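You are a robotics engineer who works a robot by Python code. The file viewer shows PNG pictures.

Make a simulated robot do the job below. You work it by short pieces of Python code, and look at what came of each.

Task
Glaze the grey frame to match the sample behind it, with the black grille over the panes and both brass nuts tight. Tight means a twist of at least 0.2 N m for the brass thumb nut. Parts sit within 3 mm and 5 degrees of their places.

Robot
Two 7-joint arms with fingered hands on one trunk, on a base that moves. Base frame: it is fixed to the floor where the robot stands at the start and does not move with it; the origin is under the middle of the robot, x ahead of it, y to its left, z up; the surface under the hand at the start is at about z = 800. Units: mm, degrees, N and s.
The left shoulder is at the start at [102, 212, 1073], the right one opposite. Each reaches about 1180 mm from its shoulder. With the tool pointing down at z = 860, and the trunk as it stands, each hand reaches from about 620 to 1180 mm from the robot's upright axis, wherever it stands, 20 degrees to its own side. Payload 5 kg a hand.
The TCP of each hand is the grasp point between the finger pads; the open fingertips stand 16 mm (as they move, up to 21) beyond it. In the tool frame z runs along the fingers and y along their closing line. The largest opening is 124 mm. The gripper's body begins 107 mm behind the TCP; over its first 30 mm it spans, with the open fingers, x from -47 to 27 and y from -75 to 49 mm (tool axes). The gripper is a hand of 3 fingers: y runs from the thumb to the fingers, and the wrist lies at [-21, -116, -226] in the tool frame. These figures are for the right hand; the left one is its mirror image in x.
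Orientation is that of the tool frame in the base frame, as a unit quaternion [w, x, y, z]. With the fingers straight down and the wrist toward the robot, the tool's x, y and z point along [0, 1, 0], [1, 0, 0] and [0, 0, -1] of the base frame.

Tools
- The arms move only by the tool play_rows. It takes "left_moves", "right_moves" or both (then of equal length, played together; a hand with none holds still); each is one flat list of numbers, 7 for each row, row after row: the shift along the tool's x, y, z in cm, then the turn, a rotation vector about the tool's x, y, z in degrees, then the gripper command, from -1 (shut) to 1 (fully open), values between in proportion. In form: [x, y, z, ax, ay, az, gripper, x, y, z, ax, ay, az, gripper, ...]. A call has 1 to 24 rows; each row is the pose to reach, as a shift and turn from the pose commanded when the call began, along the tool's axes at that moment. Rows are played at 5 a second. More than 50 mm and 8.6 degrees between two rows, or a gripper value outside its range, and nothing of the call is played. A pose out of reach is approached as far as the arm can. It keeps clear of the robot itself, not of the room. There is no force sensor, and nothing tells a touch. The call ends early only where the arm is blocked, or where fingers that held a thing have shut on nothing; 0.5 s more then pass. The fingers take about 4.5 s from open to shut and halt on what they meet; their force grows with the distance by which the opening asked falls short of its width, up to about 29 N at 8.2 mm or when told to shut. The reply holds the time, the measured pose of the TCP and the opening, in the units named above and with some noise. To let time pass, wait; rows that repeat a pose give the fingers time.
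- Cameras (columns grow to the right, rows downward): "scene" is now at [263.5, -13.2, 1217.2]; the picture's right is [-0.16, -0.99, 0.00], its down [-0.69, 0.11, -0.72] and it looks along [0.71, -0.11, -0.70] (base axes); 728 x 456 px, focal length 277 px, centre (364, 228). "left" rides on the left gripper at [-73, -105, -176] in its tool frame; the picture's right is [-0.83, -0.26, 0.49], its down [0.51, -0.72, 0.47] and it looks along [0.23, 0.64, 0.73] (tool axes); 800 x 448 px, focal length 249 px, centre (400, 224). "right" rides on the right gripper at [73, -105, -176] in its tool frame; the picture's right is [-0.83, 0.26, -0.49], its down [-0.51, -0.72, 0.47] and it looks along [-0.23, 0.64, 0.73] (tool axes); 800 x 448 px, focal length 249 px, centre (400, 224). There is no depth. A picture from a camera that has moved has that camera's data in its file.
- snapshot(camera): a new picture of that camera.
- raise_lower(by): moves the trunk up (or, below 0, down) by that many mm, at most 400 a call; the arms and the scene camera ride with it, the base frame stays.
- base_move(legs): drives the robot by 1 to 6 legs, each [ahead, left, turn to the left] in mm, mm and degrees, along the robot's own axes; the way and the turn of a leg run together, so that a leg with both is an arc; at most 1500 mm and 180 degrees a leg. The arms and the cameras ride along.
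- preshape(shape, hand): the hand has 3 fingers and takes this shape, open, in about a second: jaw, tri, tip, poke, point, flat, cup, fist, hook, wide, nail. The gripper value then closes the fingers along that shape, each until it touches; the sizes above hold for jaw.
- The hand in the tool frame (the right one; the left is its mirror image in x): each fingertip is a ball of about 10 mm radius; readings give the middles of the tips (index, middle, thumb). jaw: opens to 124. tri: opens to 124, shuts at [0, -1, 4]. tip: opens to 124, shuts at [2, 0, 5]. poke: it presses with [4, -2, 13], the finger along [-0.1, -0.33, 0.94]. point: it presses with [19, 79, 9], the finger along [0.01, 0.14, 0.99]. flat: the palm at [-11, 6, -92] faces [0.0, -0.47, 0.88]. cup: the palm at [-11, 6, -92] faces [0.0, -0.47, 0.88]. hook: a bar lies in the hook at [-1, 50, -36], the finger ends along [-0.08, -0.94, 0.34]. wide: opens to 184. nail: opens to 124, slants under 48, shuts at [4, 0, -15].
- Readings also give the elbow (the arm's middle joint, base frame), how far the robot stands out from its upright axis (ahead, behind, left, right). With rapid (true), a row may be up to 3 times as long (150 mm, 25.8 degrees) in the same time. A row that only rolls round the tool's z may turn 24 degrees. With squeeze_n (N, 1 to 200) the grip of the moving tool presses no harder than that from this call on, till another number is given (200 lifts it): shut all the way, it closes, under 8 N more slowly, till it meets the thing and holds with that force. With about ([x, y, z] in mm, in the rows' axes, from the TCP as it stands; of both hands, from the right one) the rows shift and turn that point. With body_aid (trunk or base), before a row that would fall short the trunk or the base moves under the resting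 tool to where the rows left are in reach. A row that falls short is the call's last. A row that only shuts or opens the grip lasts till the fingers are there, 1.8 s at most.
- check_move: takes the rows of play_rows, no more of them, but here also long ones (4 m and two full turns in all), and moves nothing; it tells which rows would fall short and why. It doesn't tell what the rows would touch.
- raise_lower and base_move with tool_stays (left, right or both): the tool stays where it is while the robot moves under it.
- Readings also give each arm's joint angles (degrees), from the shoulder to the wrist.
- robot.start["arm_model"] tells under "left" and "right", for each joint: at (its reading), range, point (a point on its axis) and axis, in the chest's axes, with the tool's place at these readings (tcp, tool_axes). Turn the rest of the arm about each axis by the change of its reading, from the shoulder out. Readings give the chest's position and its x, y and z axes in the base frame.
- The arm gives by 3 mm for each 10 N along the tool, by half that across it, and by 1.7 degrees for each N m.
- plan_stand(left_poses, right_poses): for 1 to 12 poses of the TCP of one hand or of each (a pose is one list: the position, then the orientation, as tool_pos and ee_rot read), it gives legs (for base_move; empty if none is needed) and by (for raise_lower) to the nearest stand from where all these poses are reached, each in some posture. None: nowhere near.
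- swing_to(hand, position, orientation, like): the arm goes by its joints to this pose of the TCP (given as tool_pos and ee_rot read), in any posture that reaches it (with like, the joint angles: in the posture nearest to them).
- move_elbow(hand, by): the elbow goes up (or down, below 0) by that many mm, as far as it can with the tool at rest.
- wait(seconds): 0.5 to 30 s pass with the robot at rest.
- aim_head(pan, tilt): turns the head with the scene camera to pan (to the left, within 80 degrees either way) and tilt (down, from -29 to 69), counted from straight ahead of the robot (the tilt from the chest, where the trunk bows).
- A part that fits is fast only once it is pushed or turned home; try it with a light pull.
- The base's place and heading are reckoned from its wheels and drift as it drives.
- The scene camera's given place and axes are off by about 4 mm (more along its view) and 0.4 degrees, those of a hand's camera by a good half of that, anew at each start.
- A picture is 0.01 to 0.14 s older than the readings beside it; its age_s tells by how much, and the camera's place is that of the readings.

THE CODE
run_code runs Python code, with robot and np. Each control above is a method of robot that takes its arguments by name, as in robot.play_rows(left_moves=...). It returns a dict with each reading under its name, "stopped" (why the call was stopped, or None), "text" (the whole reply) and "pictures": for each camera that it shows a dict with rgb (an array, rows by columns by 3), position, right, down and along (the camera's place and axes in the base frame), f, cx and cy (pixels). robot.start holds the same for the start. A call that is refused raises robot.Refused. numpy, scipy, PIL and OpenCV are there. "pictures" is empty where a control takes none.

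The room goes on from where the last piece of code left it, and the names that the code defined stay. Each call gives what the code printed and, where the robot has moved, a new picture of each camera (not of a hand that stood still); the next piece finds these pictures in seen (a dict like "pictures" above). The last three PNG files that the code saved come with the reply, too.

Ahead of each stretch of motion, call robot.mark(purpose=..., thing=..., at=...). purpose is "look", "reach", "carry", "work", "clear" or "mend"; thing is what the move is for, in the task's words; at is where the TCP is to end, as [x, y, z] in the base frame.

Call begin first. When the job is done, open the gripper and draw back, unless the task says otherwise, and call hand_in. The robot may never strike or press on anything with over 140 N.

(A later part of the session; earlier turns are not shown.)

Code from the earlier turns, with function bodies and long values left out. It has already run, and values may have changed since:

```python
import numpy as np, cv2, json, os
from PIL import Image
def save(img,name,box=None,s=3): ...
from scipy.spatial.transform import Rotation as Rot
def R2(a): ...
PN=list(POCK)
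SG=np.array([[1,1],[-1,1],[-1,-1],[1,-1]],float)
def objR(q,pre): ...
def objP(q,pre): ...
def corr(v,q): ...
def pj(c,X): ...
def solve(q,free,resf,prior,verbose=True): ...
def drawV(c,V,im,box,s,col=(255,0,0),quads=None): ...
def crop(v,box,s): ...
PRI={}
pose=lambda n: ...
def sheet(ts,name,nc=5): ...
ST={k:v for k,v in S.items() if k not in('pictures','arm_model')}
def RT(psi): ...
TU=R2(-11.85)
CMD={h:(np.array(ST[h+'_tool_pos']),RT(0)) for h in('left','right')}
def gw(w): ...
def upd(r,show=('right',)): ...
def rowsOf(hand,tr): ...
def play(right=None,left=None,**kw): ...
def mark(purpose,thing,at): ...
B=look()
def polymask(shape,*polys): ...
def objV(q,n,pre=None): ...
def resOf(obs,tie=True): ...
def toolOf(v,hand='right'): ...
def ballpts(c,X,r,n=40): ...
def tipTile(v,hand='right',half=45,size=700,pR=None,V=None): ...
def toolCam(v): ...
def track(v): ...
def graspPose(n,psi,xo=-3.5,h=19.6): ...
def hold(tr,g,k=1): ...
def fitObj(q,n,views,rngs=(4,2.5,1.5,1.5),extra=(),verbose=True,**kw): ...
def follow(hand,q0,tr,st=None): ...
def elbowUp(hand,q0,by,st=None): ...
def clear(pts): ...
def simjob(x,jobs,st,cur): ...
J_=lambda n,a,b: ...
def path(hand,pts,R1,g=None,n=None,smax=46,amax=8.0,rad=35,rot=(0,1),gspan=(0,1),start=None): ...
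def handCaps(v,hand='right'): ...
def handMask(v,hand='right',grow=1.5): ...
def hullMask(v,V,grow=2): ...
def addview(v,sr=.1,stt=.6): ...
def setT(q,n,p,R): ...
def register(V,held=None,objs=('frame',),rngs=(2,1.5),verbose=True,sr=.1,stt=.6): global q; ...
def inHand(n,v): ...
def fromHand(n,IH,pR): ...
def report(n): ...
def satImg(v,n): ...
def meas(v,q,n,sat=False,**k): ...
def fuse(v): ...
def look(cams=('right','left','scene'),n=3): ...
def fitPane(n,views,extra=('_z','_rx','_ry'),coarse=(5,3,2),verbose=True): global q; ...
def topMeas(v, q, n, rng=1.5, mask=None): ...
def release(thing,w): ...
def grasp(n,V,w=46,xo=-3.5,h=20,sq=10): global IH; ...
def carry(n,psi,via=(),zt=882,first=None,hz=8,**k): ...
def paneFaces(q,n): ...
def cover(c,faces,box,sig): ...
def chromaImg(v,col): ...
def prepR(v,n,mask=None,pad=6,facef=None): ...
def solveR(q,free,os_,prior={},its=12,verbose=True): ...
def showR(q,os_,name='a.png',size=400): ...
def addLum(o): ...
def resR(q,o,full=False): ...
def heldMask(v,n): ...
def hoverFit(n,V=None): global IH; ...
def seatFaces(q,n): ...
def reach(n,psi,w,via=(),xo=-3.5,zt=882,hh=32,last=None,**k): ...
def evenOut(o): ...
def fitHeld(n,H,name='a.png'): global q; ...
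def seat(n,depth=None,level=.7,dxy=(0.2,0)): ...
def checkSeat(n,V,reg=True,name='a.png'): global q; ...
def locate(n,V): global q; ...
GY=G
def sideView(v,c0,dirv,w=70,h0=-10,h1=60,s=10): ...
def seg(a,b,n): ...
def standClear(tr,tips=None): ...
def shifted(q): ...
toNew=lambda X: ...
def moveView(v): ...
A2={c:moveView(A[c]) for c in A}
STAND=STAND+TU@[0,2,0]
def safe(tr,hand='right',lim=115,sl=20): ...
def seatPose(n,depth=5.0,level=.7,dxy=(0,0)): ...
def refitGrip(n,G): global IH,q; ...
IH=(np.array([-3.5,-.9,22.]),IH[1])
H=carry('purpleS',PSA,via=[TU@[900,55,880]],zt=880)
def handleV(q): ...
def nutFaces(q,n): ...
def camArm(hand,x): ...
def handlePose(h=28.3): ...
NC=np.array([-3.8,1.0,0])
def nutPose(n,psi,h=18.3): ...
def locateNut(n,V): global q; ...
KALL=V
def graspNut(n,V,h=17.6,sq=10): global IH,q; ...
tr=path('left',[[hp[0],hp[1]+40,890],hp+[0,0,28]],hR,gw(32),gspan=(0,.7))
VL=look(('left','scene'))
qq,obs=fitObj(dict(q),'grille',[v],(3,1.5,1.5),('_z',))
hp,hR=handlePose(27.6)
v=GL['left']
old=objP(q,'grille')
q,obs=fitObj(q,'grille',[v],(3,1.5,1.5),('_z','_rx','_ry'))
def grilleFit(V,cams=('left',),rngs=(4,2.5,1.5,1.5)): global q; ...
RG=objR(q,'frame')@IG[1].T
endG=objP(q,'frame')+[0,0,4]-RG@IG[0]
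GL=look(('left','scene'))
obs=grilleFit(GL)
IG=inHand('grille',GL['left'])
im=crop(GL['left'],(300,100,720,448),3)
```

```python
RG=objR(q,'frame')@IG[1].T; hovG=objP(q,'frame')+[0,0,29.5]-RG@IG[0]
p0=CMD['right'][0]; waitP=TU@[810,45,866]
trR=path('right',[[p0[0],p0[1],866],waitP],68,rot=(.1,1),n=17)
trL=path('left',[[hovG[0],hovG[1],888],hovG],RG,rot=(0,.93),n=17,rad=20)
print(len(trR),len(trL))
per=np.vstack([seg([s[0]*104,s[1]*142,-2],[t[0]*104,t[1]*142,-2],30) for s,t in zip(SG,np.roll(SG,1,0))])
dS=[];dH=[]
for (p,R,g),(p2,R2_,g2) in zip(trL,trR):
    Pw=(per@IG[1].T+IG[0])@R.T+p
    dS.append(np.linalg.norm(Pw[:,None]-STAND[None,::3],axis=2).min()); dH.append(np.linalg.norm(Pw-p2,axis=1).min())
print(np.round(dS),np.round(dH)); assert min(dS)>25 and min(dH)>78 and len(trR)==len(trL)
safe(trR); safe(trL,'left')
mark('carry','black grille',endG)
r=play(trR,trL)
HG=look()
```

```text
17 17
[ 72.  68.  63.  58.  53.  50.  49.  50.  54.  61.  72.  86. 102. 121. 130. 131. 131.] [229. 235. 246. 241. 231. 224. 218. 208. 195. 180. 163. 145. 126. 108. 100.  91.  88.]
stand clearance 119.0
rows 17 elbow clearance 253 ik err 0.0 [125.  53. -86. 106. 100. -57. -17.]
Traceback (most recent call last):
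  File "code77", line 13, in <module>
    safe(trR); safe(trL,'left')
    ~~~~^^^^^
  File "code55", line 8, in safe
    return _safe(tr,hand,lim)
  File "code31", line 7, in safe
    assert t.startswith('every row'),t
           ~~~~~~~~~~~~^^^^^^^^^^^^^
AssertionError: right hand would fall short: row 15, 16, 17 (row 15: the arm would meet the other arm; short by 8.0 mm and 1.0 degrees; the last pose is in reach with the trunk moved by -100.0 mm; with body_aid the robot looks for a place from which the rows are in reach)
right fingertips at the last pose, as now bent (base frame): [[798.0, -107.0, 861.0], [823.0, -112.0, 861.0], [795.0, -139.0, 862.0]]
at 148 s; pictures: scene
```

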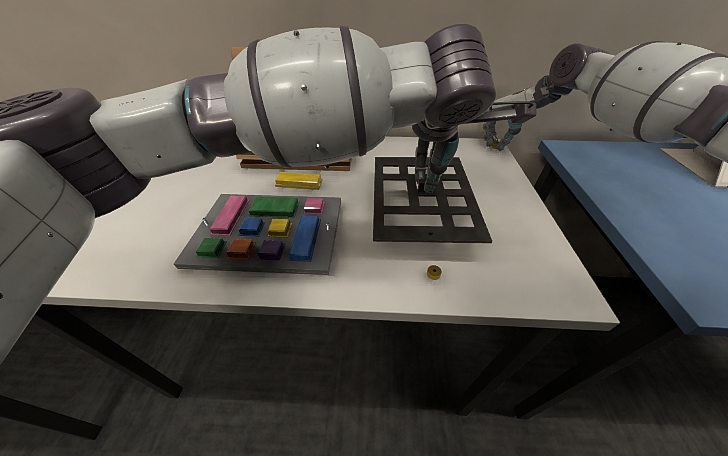

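```python
safe(trL,'left')
t=robot.check_move(right_moves=rowsOf('right',trR),left_moves=rowsOf('left',trL))['text']; print(t)
assert t.startswith('every row')
mark('carry','black grille',endG)
r=play(trR,trL)
HG=look()
```

```text
rows 17 elbow clearance 252 ik err 0.0 [114.  49. -70. 103. 112. -76. -51.]
every row is in reach
left fingertips at the last pose, as now bent (base frame): [[742.0, 109.0, 868.0], [764.0, 103.0, 868.0], [756.0, 134.0, 869.0]]
right fingertips at the last pose, as now bent (base frame): [[798.0, -107.0, 861.0], [823.0, -112.0, 861.0], [795.0, -139.0, 862.0]]
t 152.1 stopped None
right [802.3, -121.0, 864.1] err [ 0.32  1.29 -1.9 ] [ 0.12 -0.61 -0.26] psi 67.7 w 15.1 [[9.0, 13.8, 4.5], [-16.1, 18.2, 3.9], [0.3, -18.4, 3.6]] 
   q [125.7, 52.9, -86.4, 106.5, 100.0, -56.6, -17.1] elbow [485.9, -571.5, 1070.4] chest [151.5, 1.1, 1085.7]
left [752.6, 119.1, 872.7] err [-0.24  0.39 -1.33] [-0.09 -0.09  0.19] psi -102.0 w 9.0 [[-7.6, 11.9, 4.6], [15.6, 12.4, 4.8], [-0.8, -16.0, 3.2]] 
   q [114.7, 49.3, -70.9, 103.5, 112.5, -75.7, -51.0] elbow [501.7, 552.5, 1012.9] chest [151.5, 1.1, 1085.7]
at 152 s; pictures: scene, right, left
```

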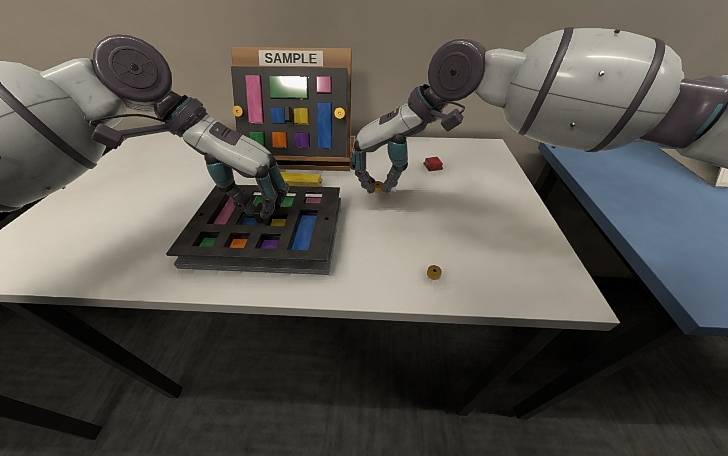

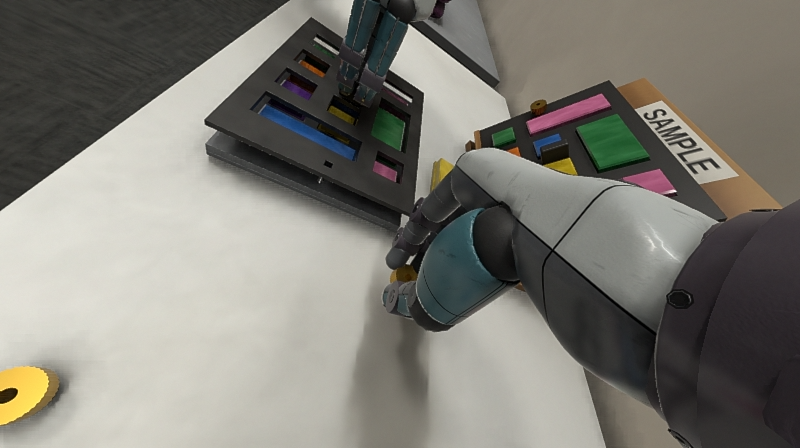

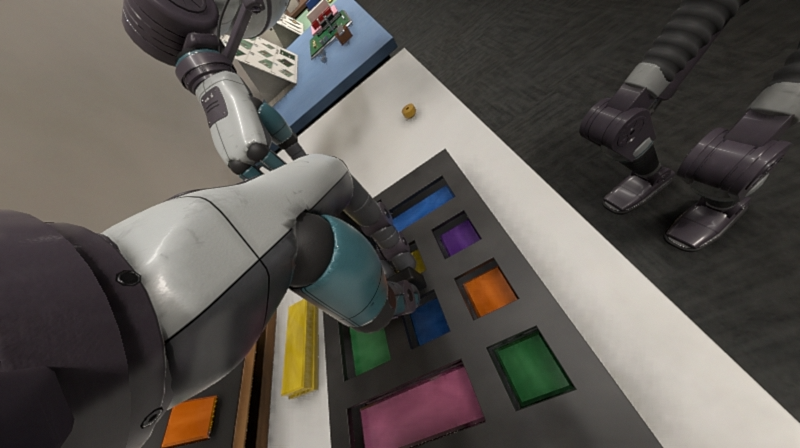

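```python
MG=obs[0][2]
def grilleVsFrame(V,MG=None,name='a.png'):
    global q,IG
    fromHand('grille',IG,toolCam(V['left']))
    jf=addview(V['left'],.1,.6)+addview(V['right'],.1,.6)+addview(V['scene'],.015,.1)
    for rg in (2.5,1.5,1.2):
        obs=[]
        for c,v in V.items():
            m=handMask(v,'left',3)|handMask(v,'right',3); v['mask']=m
            obs.append((v,'grille',meas(v,q,'grille',rng=rg,mask=m,skip=PN,step=2)))
            if c!='left':
                M=meas(v,q,'frame',rng=rg,mask=m|hullMask(v,objV(q,'grille')[:8],3),skip=PN,step=2); obs.append((v,'frame',M[M[:,0]>=4]))
        if MG is not None: obs.append((V['left'],'grille',MG[::2]))
        q=solve(q,pose('grille')+['grille_rx','grille_ry']+jf,resOf(obs,False),PRI,False)
    print([(o[0]['cam'],o[1],len(o[2]),round(float(np.median(abs(resOf([o],False)(q))))*.5,2)) for o in obs if len(o[2])]); print(np.array([q[k] for k in jf]))
    d=objR(q,'frame').T@(objP(q,'grille')-objP(q,'frame')); Rr=objR(q,'frame').T@objR(q,'grille')
    print('grille off',d,'rot',Rot.from_matrix(Rr).as_rotvec(degrees=True),'holes',[d+Rr@[0,b,0]-[0,b,0] for b in(127,-127)])
    ims=[]
    for c,box in(('left',(300,130,660,448)),('right',(180,0,460,248)),('scene',(155,135,355,312))):
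        s=760/(box[2]-box[0]); im=crop(V[c],box,s); im=(255*(im/255)**.7).astype(np.uint8); cc=corr(V[c],q)
        drawV(cc,objV(q,'grille'),im,np.array(box[:2]),s,(0,255,255),range(0,20,2)); drawV(cc,objV(q,'frame'),im,np.array(box[:2]),s,(255,0,0),[1])
        if c=='left':
            for n in PN+['yellowL']: drawV(cc,paneFaces(q,n)[-1],im,np.array(box[:2]),s,(255,255,0))
        ims.append(cv2.resize(im,(760,670)))
    sheet(ims,name,2); return d,Rr
d,Rr=grilleVsFrame(HG,MG)
```

```text
[('right', 'grille', 188, 0.1), ('right', 'frame', 97, 0.12), ('left', 'grille', 276, 0.07), ('scene', 'grille', 122, 0.18), ('scene', 'frame', 74, 0.13), ('left', 'grille', 267, 0.12)]
[ 0.03  0.01  0.08 -0.16  1.26  0.23  0.    0.01 -0.02  0.41  0.41 -0.33 -0.01  0.   -0.    0.04  0.05 -0.01]
grille off [ 0.78  0.85 27.37] rot [-0.13 -0.07  0.07] holes [array([ 0.62,  0.85, 27.08]), array([ 0.95,  0.85, 27.67])]
at 152 s; pictures: a.png
```

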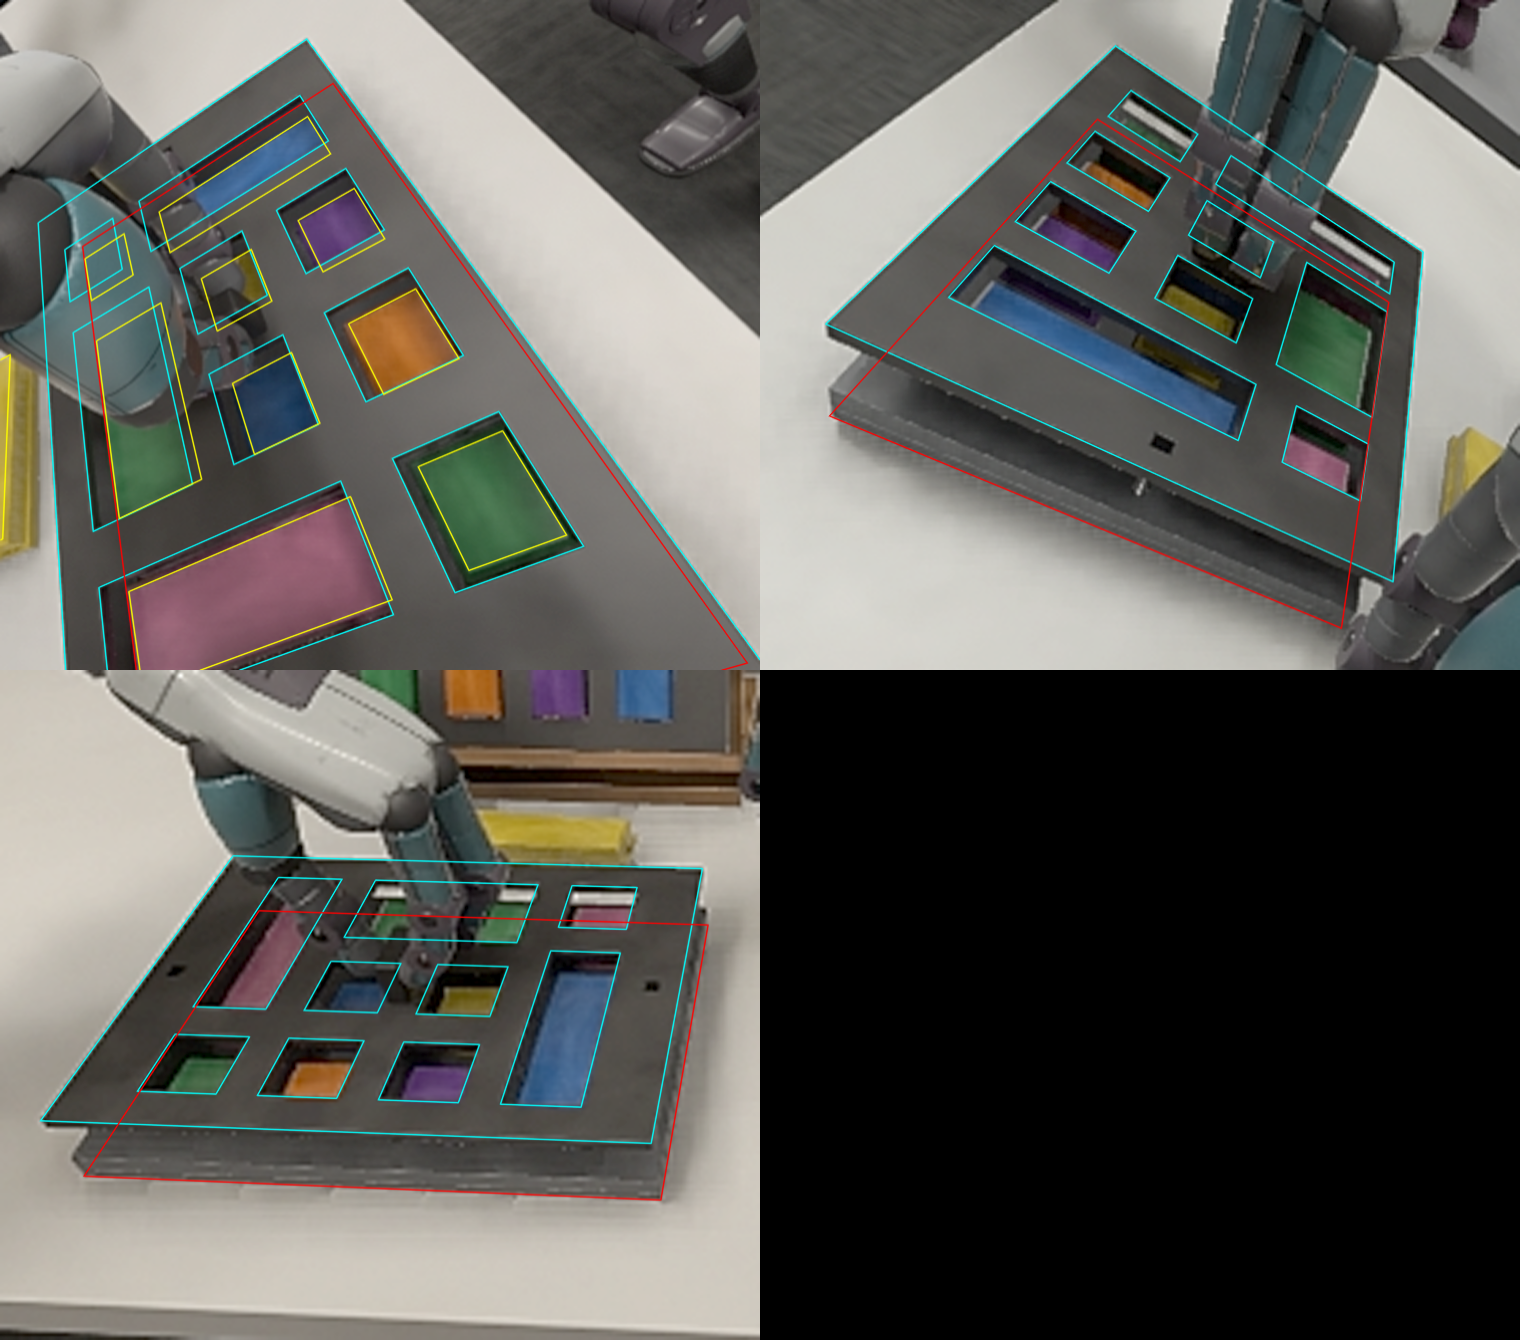

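```python
def grilleTo(z,k=1.):
    dR=objR(q,'frame')@objR(q,'grille').T; p,R=CMD['left']; cur=objP(q,'grille'); tgt=objP(q,'frame')+[0,0,z]; tgt[:2]=cur[:2]+k*(tgt[:2]-cur[:2])
    return tgt+dR@(p-cur),dR@R
IG=inHand('grille',HG['left'])
sp,sR=grilleTo(14.5,.9)
r=play(left=path('left',[[sp[0],sp[1],CMD['left'][0][2]-3],sp],sR,n=5,rot=(0,.3)))
HG=look(); d,Rr=grilleVsFrame(HG)
```

```text
t 153.7 stopped None
left [751.8, 117.7, 858.2] err [-0.21 -0.34 -2.96] [-0.23 -0.13  0.27] psi -102.0 w 9.0 [[-7.6, 11.9, 4.6], [15.6, 12.4, 4.8], [-0.8, -16.0, 3.2]] 
   q [113.6, 49.4, -71.1, 103.7, 111.7, -75.0, -51.3] elbow [497.8, 554.2, 1007.1] chest [151.7, 1.0, 1085.6]
[('right', 'grille', 179, 0.09), ('right', 'frame', 98, 0.13), ('left', 'grille', 277, 0.06), ('scene', 'grille', 112, 0.16), ('scene', 'frame', 73, 0.12)]
[-0.05 -0.03  0.08 -0.41  0.16 -0.62 -0.04 -0.04 -0.05  0.46  0.16 -0.67 -0.01 -0.01 -0.   -0.03  0.03 -0.  ]
grille off [-0.02 -0.07 14.72] rot [-0.15  0.2   0.19] holes [array([-0.45, -0.07, 14.39]), array([ 0.4 , -0.07, 15.05])]
at 154 s; pictures: scene, left, a.png
```

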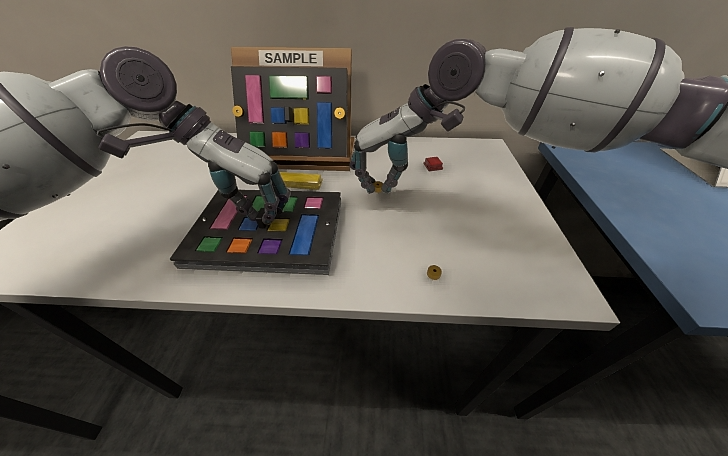

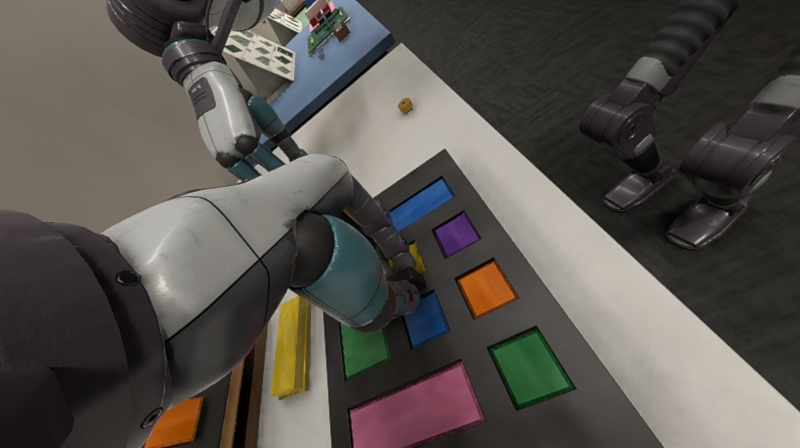

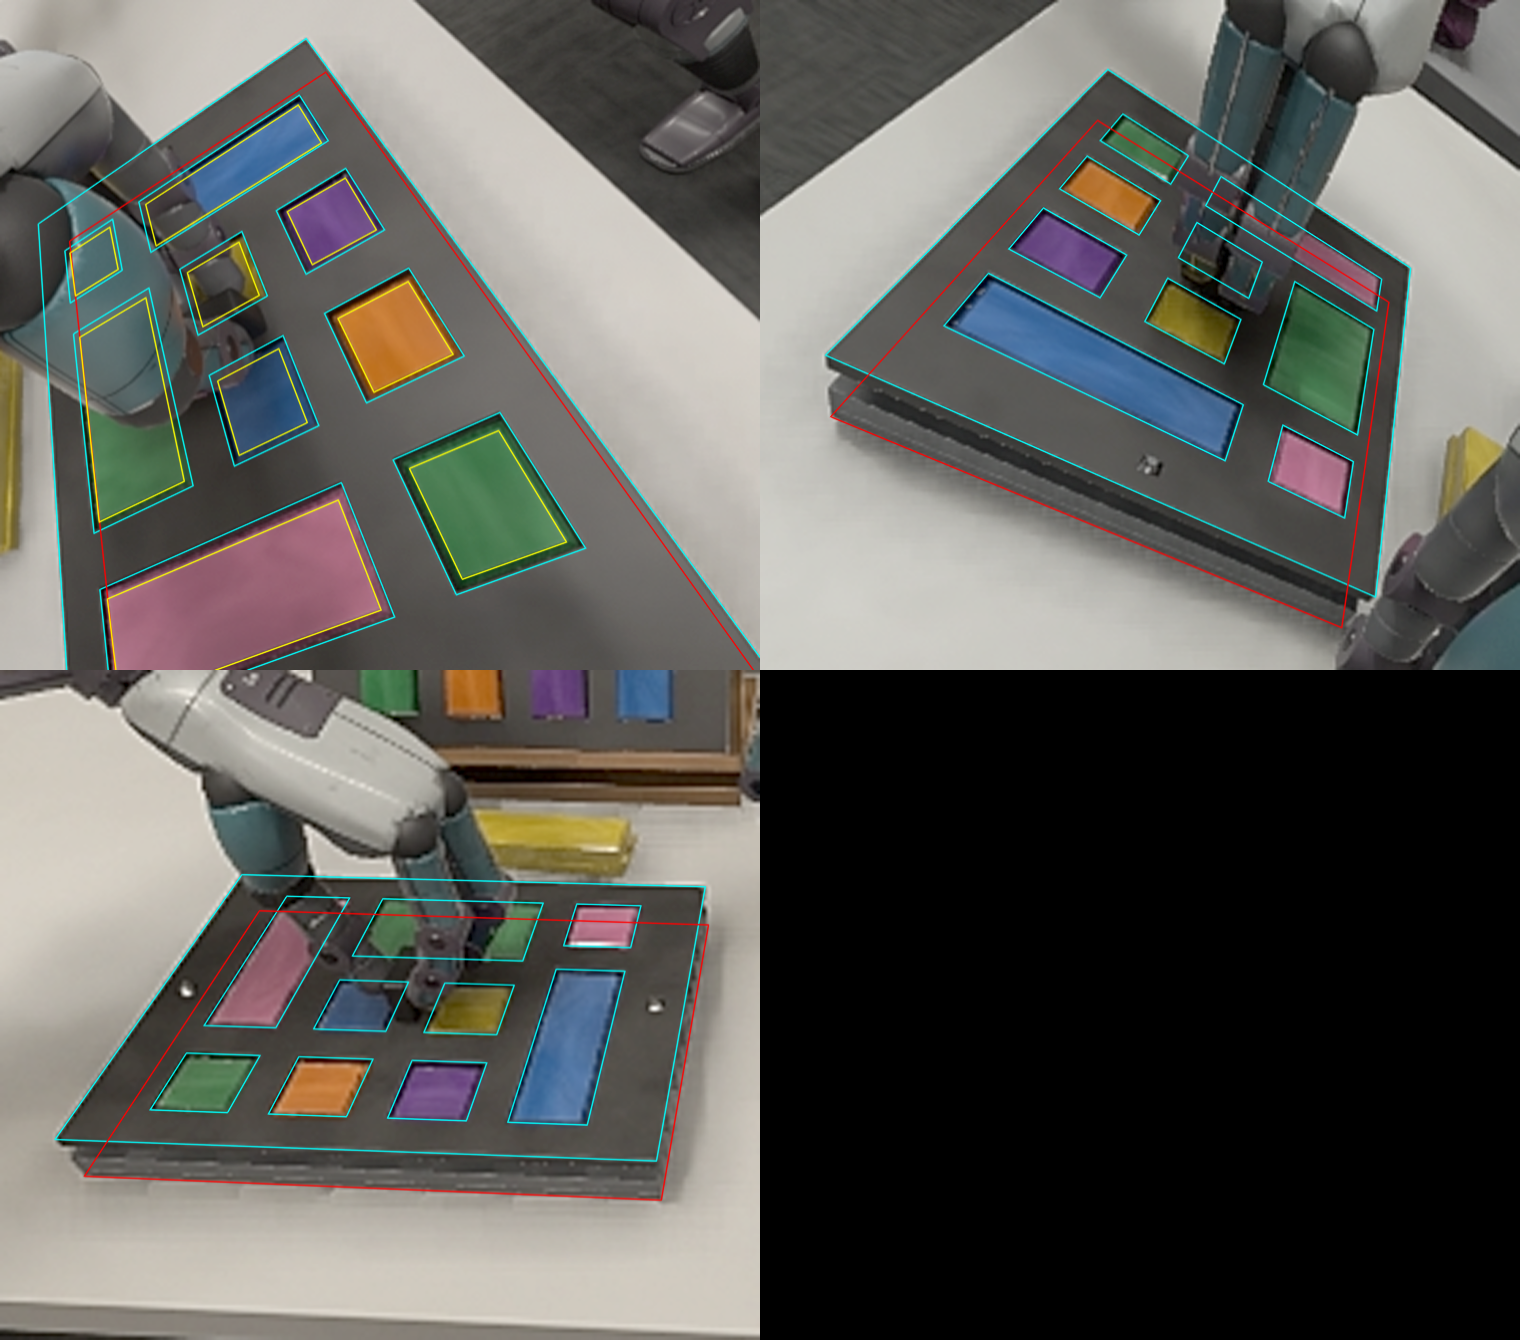

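```python
IG=inHand('grille',HG['left'])
sp=CMD['left'][0]-[0,0,11.8]
r=play(left=path('left',[sp],CMD['left'][1],n=4))
HG=look(); d,Rr=grilleVsFrame(HG)
```

```text
t 154.6 stopped None
left [752.3, 117.5, 850.4] err [ 0.29 -0.54  1.04] [-0.24 -0.25  0.27] psi -102.0 w 9.0 [[-7.6, 11.9, 4.6], [15.6, 12.4, 4.8], [-0.8, -16.0, 3.2]] 
   q [112.8, 49.3, -71.1, 103.7, 111.1, -74.5, -51.7] elbow [497.3, 551.1, 1003.3] chest [151.1, 1.0, 1085.8]
[('right', 'grille', 263, 0.1), ('right', 'frame', 98, 0.13), ('left', 'grille', 277, 0.06), ('scene', 'grille', 162, 0.15), ('scene', 'frame', 73, 0.12)]
[ 0.01  0.03  0.04 -0.04  0.33  0.14  0.02 -0.01 -0.04  0.53  0.46 -0.81 -0.01 -0.   -0.   -0.01  0.03 -0.  ]
grille off [ 0.1  -1.07  5.91] rot [0.09 0.05 0.11] holes [array([-0.15, -1.07,  6.11]), array([ 0.34, -1.07,  5.71])]
at 155 s; pictures: scene, left, a.png
```

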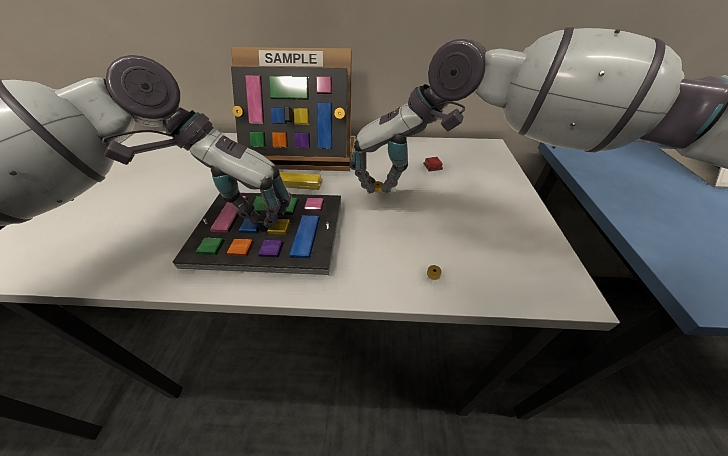

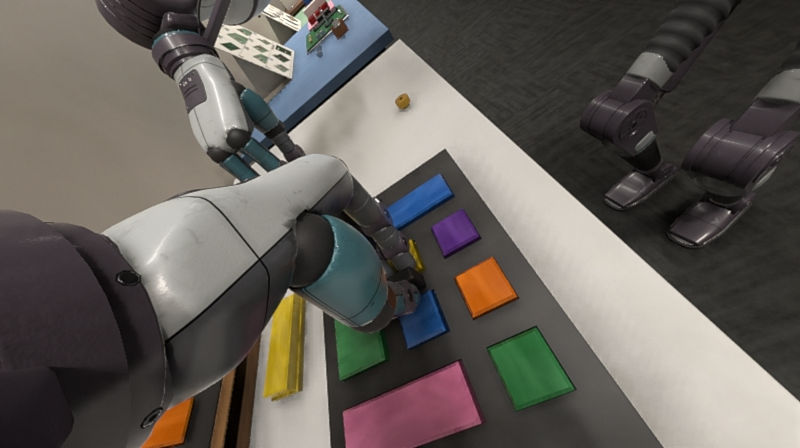

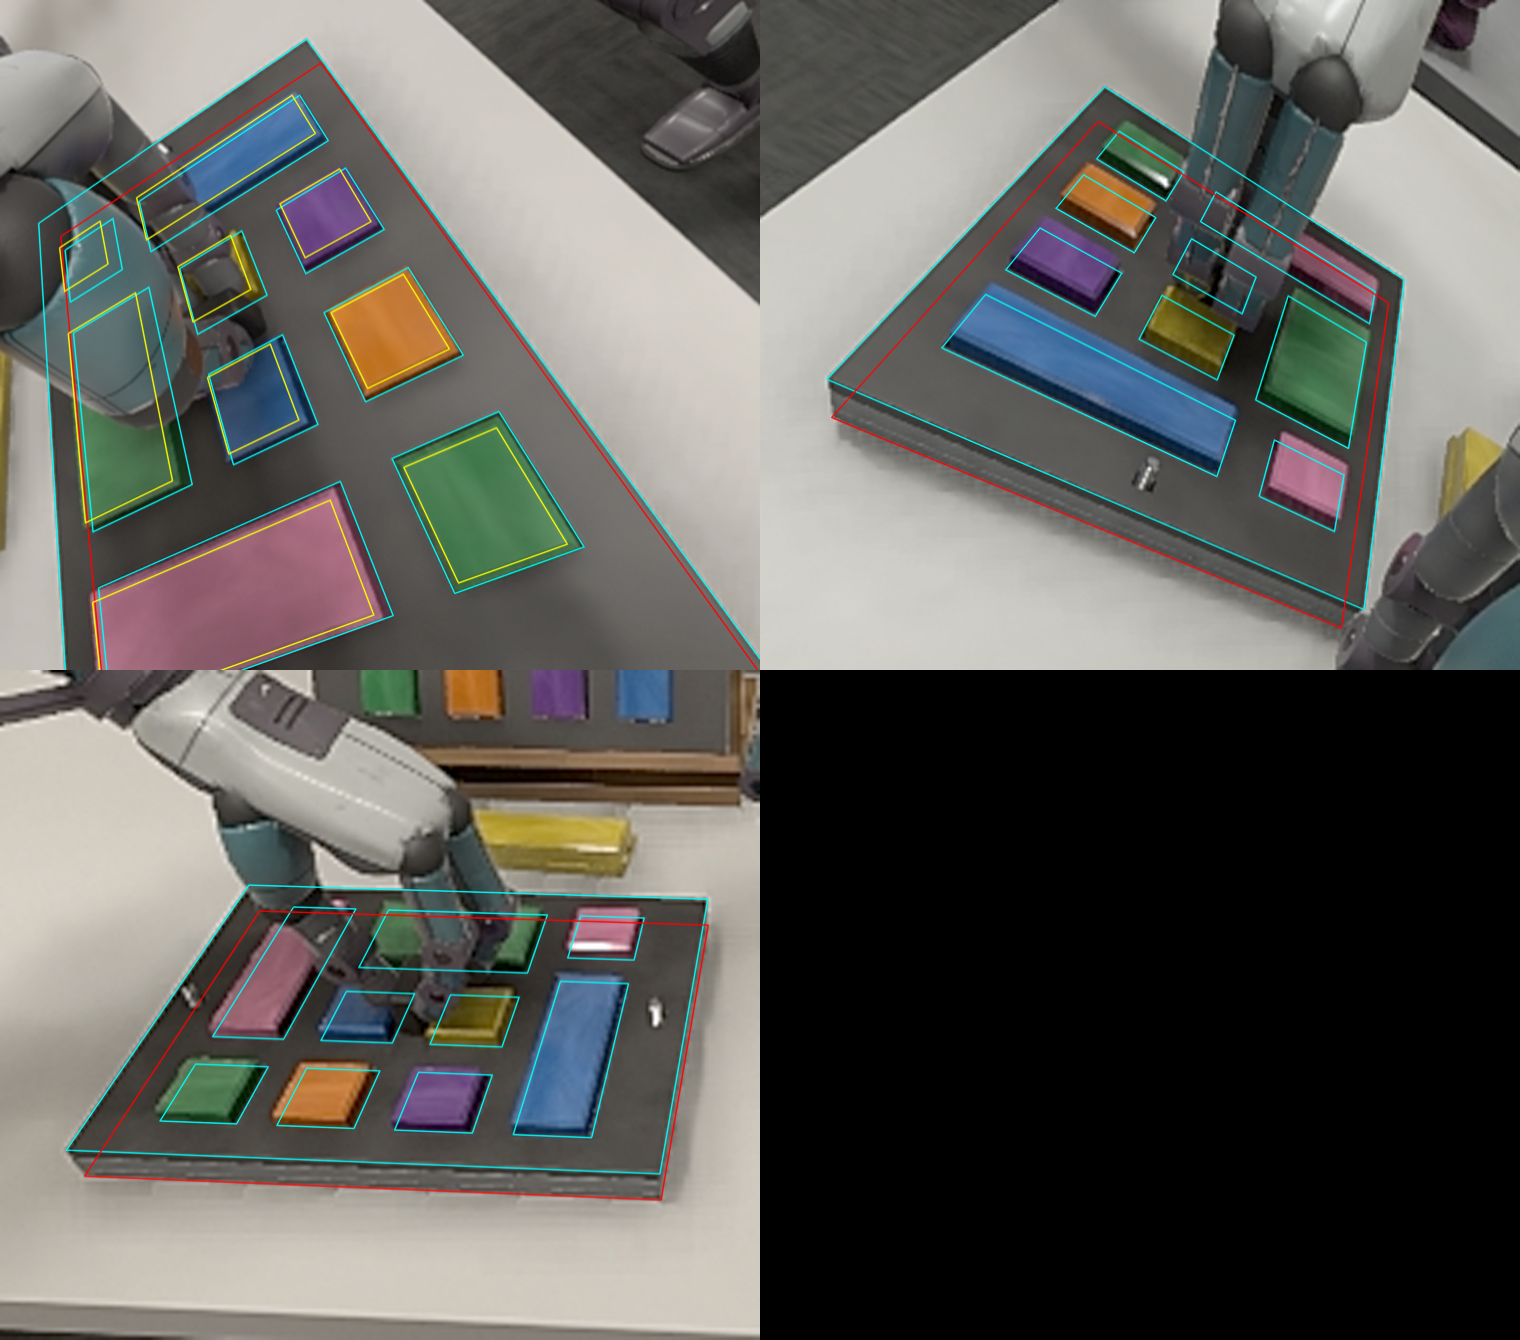

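```python
mark('clear','black grille',CMD['left'][0])
r=play(left=[(CMD['left'][0]+[0,0,1.5],CMD['left'][1],gw(23))]*2)
NCL=NC*[-1,1,1]
psi=-52; gR=RT(psi); gp=objP(q,'nut1')+[0,0,17]-gR@NCL; p0=CMD['left'][0]
tr=path('left',[[p0[0],p0[1],892],[gp[0],gp[1],880],gp+[0,0,28]],gR,gw(37),rot=(.12,.97))
print(np.array([t[0] for t in tr[:5]]).round())
safe(tr,'left')
mark('reach','brass nut',gp)
play(left=tr)
VN1=look()
```

```text
t 155.5 stopped None
left [752.4, 117.8, 848.7] err [ 0.39 -0.24 -2.16] [-0.24 -0.25  0.27] psi -102.0 w 16.2 [[-7.4, 15.0, 5.2], [15.8, 16.1, 4.8], [-0.2, -19.2, 3.5]] 
   q [112.7, 49.3, -71.1, 103.7, 111.1, -74.5, -51.7] elbow [497.3, 551.1, 1003.3] chest [151.3, 1.0, 1085.7]
[[752. 118. 855.]
 [752. 118. 869.]
 [744. 101. 885.]
 [725.  64. 890.]
 [705.  25. 888.]]
rows 13 elbow clearance 221 ik err 0.0 [120.  21. -84. 126.  57. -75.  56.]
t 158.7 stopped None
left [597.3, -189.8, 845.2] err [-0.67 -0.41 -0.75] [-0.22 -0.07 -0.19] psi -52.2 w 36.3 [[-9.9, 28.9, 5.1], [14.9, 27.5, 5.4], [-0.1, -29.2, 4.2]] 
   q [120.5, 20.9, -84.6, 126.7, 56.8, -73.9, 56.0] elbow [623.4, 353.0, 1026.8] chest [151.5, 0.8, 1085.4]
at 159 s; pictures: scene, left
```

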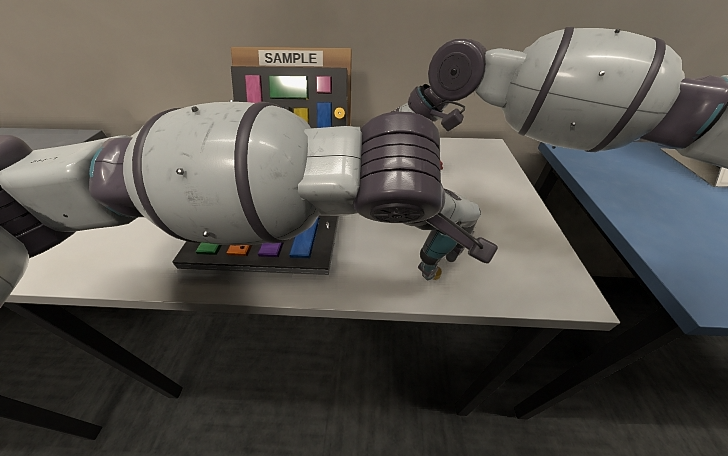

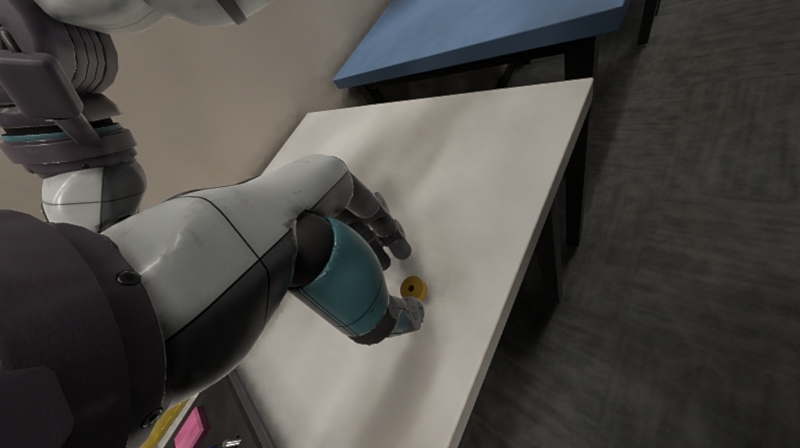

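```python
def grilleSeat(V,cams):
    global q
    jf=[]
    for c in cams: jf+=addview(V[c],*((.015,.1) if c=='scene' else (.1,.6)))
    for rg in (2,1.3):
        obs=[]
        for c in cams:
            v=V[c]; m=handMask(v,'left',3)|handMask(v,'right',3)
            for n in PN: m|=hullMask(v,objV(q,n)[8:],2)
            M=meas(v,q,'grille',rng=rg,mask=m,skip=PN,step=2); obs.append((v,'grille',M[M[:,0]<4]))
            M=meas(v,q,'frame',rng=rg,mask=m,skip=PN,step=2); obs.append((v,'frame',M[M[:,0]>=4]))
        q=solve(q,pose('grille')+['grille_rx','grille_ry']+jf,resOf(obs,False),dict(PRI,grille_x=(q['frame_x'],.7),grille_y=(q['frame_y'],.7)),False)
    d=objR(q,'frame').T@(objP(q,'grille')-objP(q,'frame')); print('grille off',d,Rot.from_matrix(objR(q,'frame').T@objR(q,'grille')).as_rotvec(degrees=True),[len(o[2]) for o in obs])
grilleSeat(VN1,('right','scene'))
save((255*(VN1['right']['rgbf']/255)**.7).astype(np.uint8),'c.png',(190,0,450,240),5)
v=VN1['left']; old=objP(q,'nut1')
for it in range(2):
    os_=[addLum(prepR(v,'nut1',handMask(v,'left',1),5-it,nutFaces))]; q=solveR(q,['nut1_x','nut1_y'],os_,verbose=False,its=6)
print('moved',objP(q,'nut1')-old,track(v)); assert np.linalg.norm(objP(q,'nut1')-old)<3
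gp=objP(q,'nut1')+[0,0,16.8]-gR@NCL-.7*track(v)[0]
play(left=path('left',[gp],gR,gw(32),n=4))
assert np.linalg.norm(np.array(ST['left_tool_pos'])-gp)<3.5
play(left=[(gp,gR,-1)],squeeze_n=10)
GN1=look(('left','scene')); IHL=inHand('nut1',GN1['left']); print(IHL[0])
sheet([tipTile(GN1['scene'],'left',pR=toolCam(GN1['left']),size=600,half=30),tipTile(GN1['left'],'left',half=45,pR=toolCam(GN1['left']),size=600)],'a.png',2)
```

```text
grille off [-0.14  0.21  4.99] [-0.02  0.02  0.09] [170, 99, 11, 75]
moved [-1.2  -0.79  0.  ] (array([-0.21, -0.36, -0.48]), array([-0.23, -0.11, -0.15]))
t 159.9 stopped None
left [597.0, -190.7, 817.0] err [ 0.07 -0.77 -1.09] [-0.4  -0.26 -0.19] psi -52.2 w 31.4 [[-8.7, 25.0, 4.9], [15.4, 25.0, 4.8], [0.3, -26.7, 4.3]] 
   q [118.1, 21.0, -86.3, 126.6, 53.4, -73.1, 56.1] elbow [624.9, 349.4, 1005.0] chest [151.3, 0.9, 1085.4]
t 161.7 stopped None
left [597.0, -190.5, 817.2] err [ 0.07 -0.57 -0.89] [-0.4  -0.26 -0.19] psi -52.2 w 14.1 [[-8.4, 14.7, 5.1], [16.5, 18.1, 5.0], [-0.4, -18.9, 2.2]] 
   q [118.1, 21.0, -86.3, 126.7, 53.4, -73.1, 56.1] elbow [624.9, 349.4, 1005.0] chest [151.3, 1.0, 1085.4]
[ 4.07  0.53 16.2 ]
at 162 s; pictures: scene, left, c.png, a.png
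```

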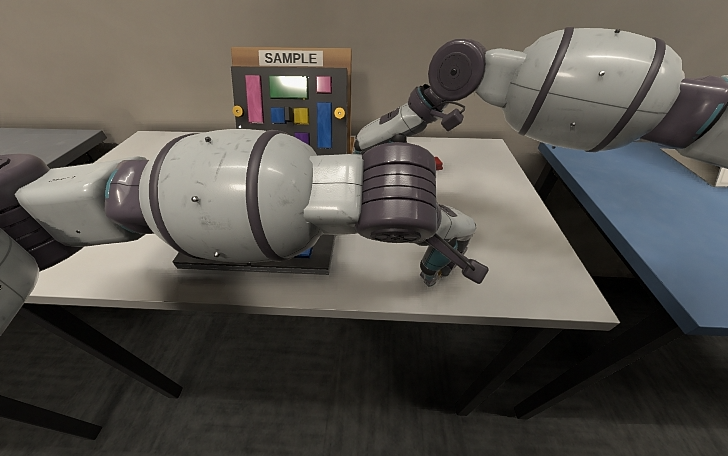

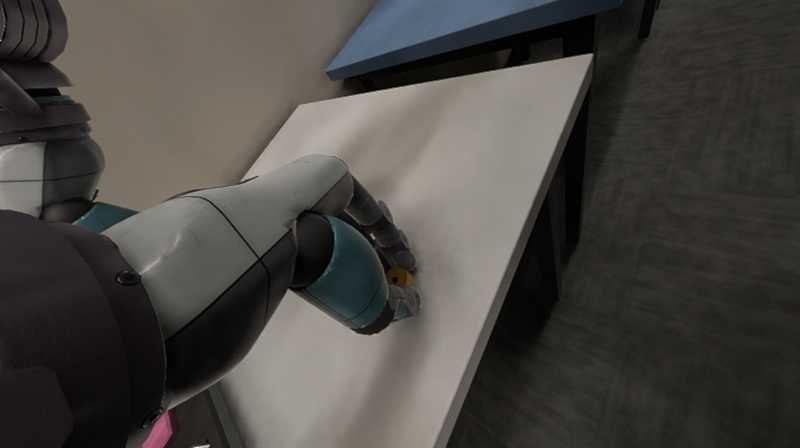

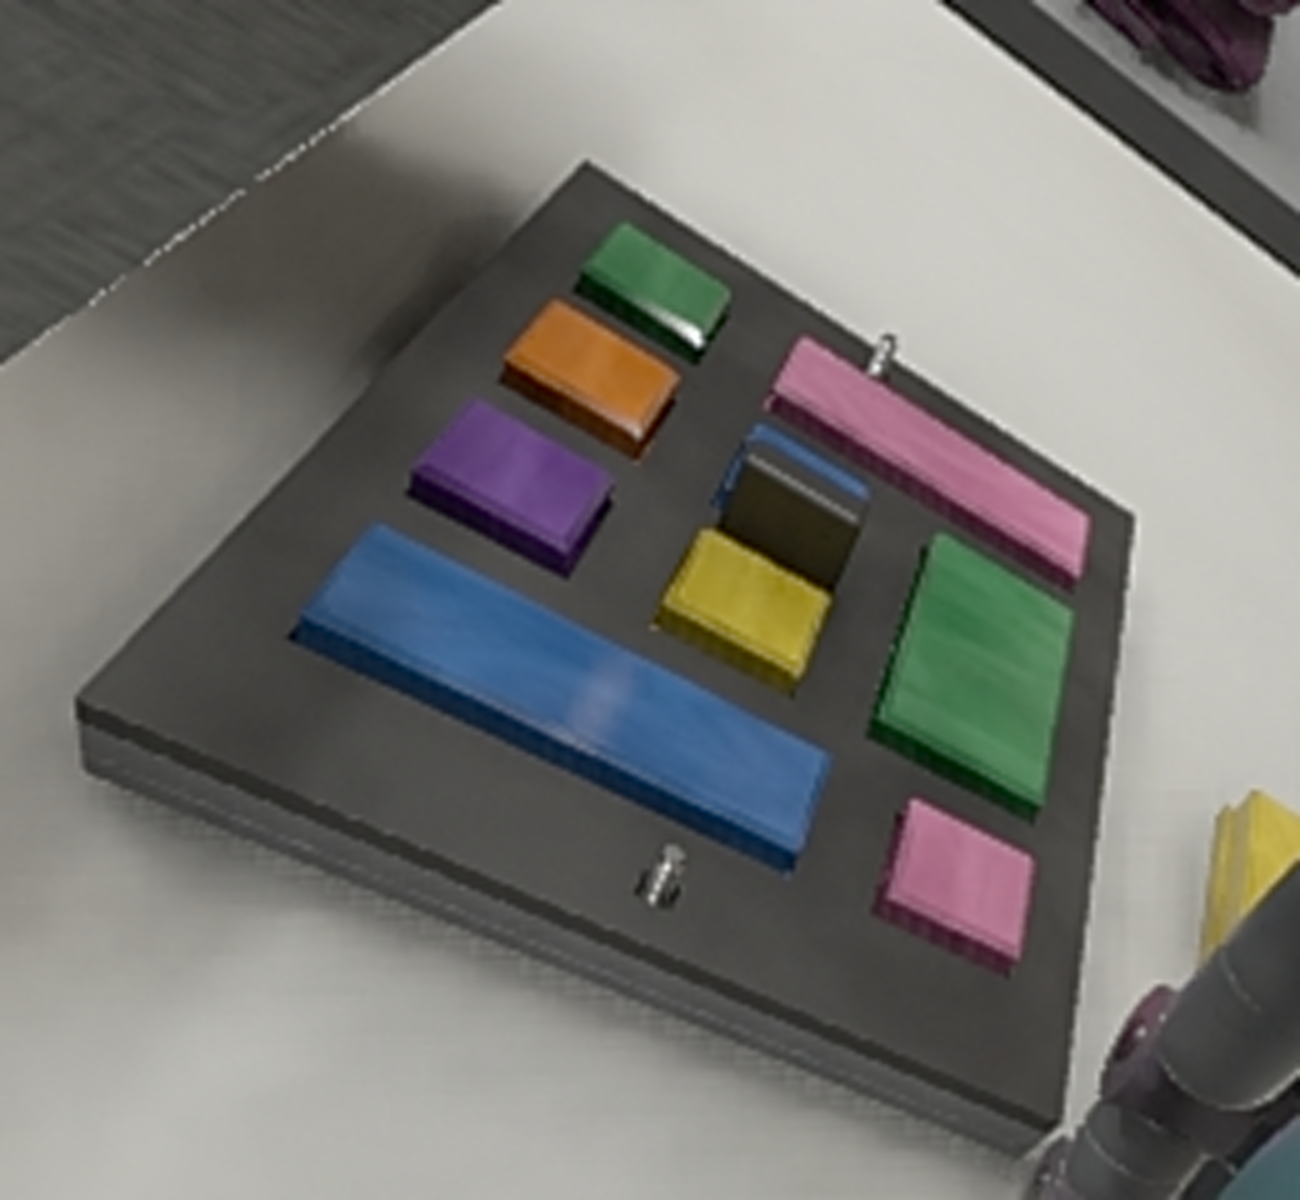

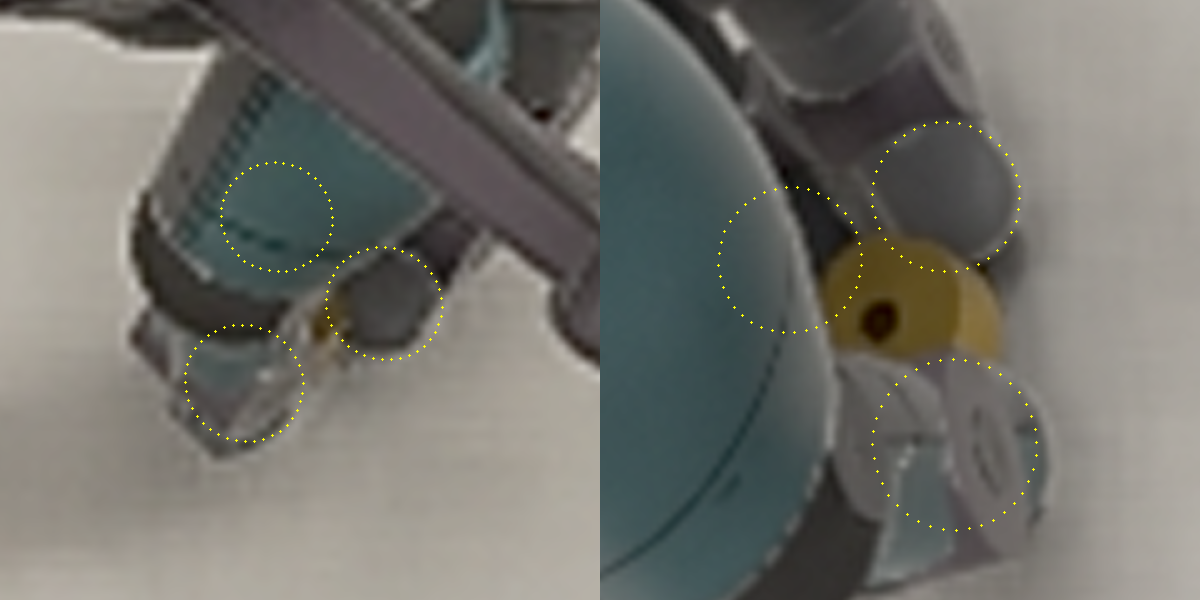

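```python
q.update(st_b=127,st_h=18,st_r=2.5)
def studP(s,z=None): return objP(q,'frame')+objR(q,'frame')@[0,s*q['st_b'],q['st_h'] if z is None else z]
def ringTile(v,rings,c0,half=12,size=300,gamma=.7):
    c=corr(v,q); m=pj(c,c0); x0,y0=int(m[0])-half,int(m[1])-half; s=size/(2*half)
    im=cv2.warpAffine((255*(v['rgbf']/255)**gamma).astype(np.uint8),np.array([[s,0,-x0*s+.5*s-.5],[0,s,-y0*s+.5*s-.5]]),(size,size),flags=cv2.INTER_CUBIC)
    for P,R,rr,col in rings:
        a=np.linspace(0,2*np.pi,int(10+rr*3),endpoint=False)
        for u in (pj(c,np.c_[rr*np.cos(a),rr*np.sin(a),0*a]@R.T+P)-[x0,y0])*s: cv2.circle(im,(int(u[0]),int(u[1])),1,col,-1)
    return im
I3=np.eye(3); ts=[]
for s,vs in ((1,[H['right'],KALL['left'],A2['left'],VN1['right'],moveView(B['left'])]),(-1,[moveView(GY['right']),KALL['left'],A2['left'],VN1['right'],KALL['scene']])):
    for v in vs: ts.append(ringTile(v,[(studP(s),I3,2.5,(255,0,0)),(studP(s,0),I3,2.5,(0,255,255))],studP(s,9),half=16))
sheet(ts,'a.png',5)
```

```text
at 162 s; pictures: a.png
```

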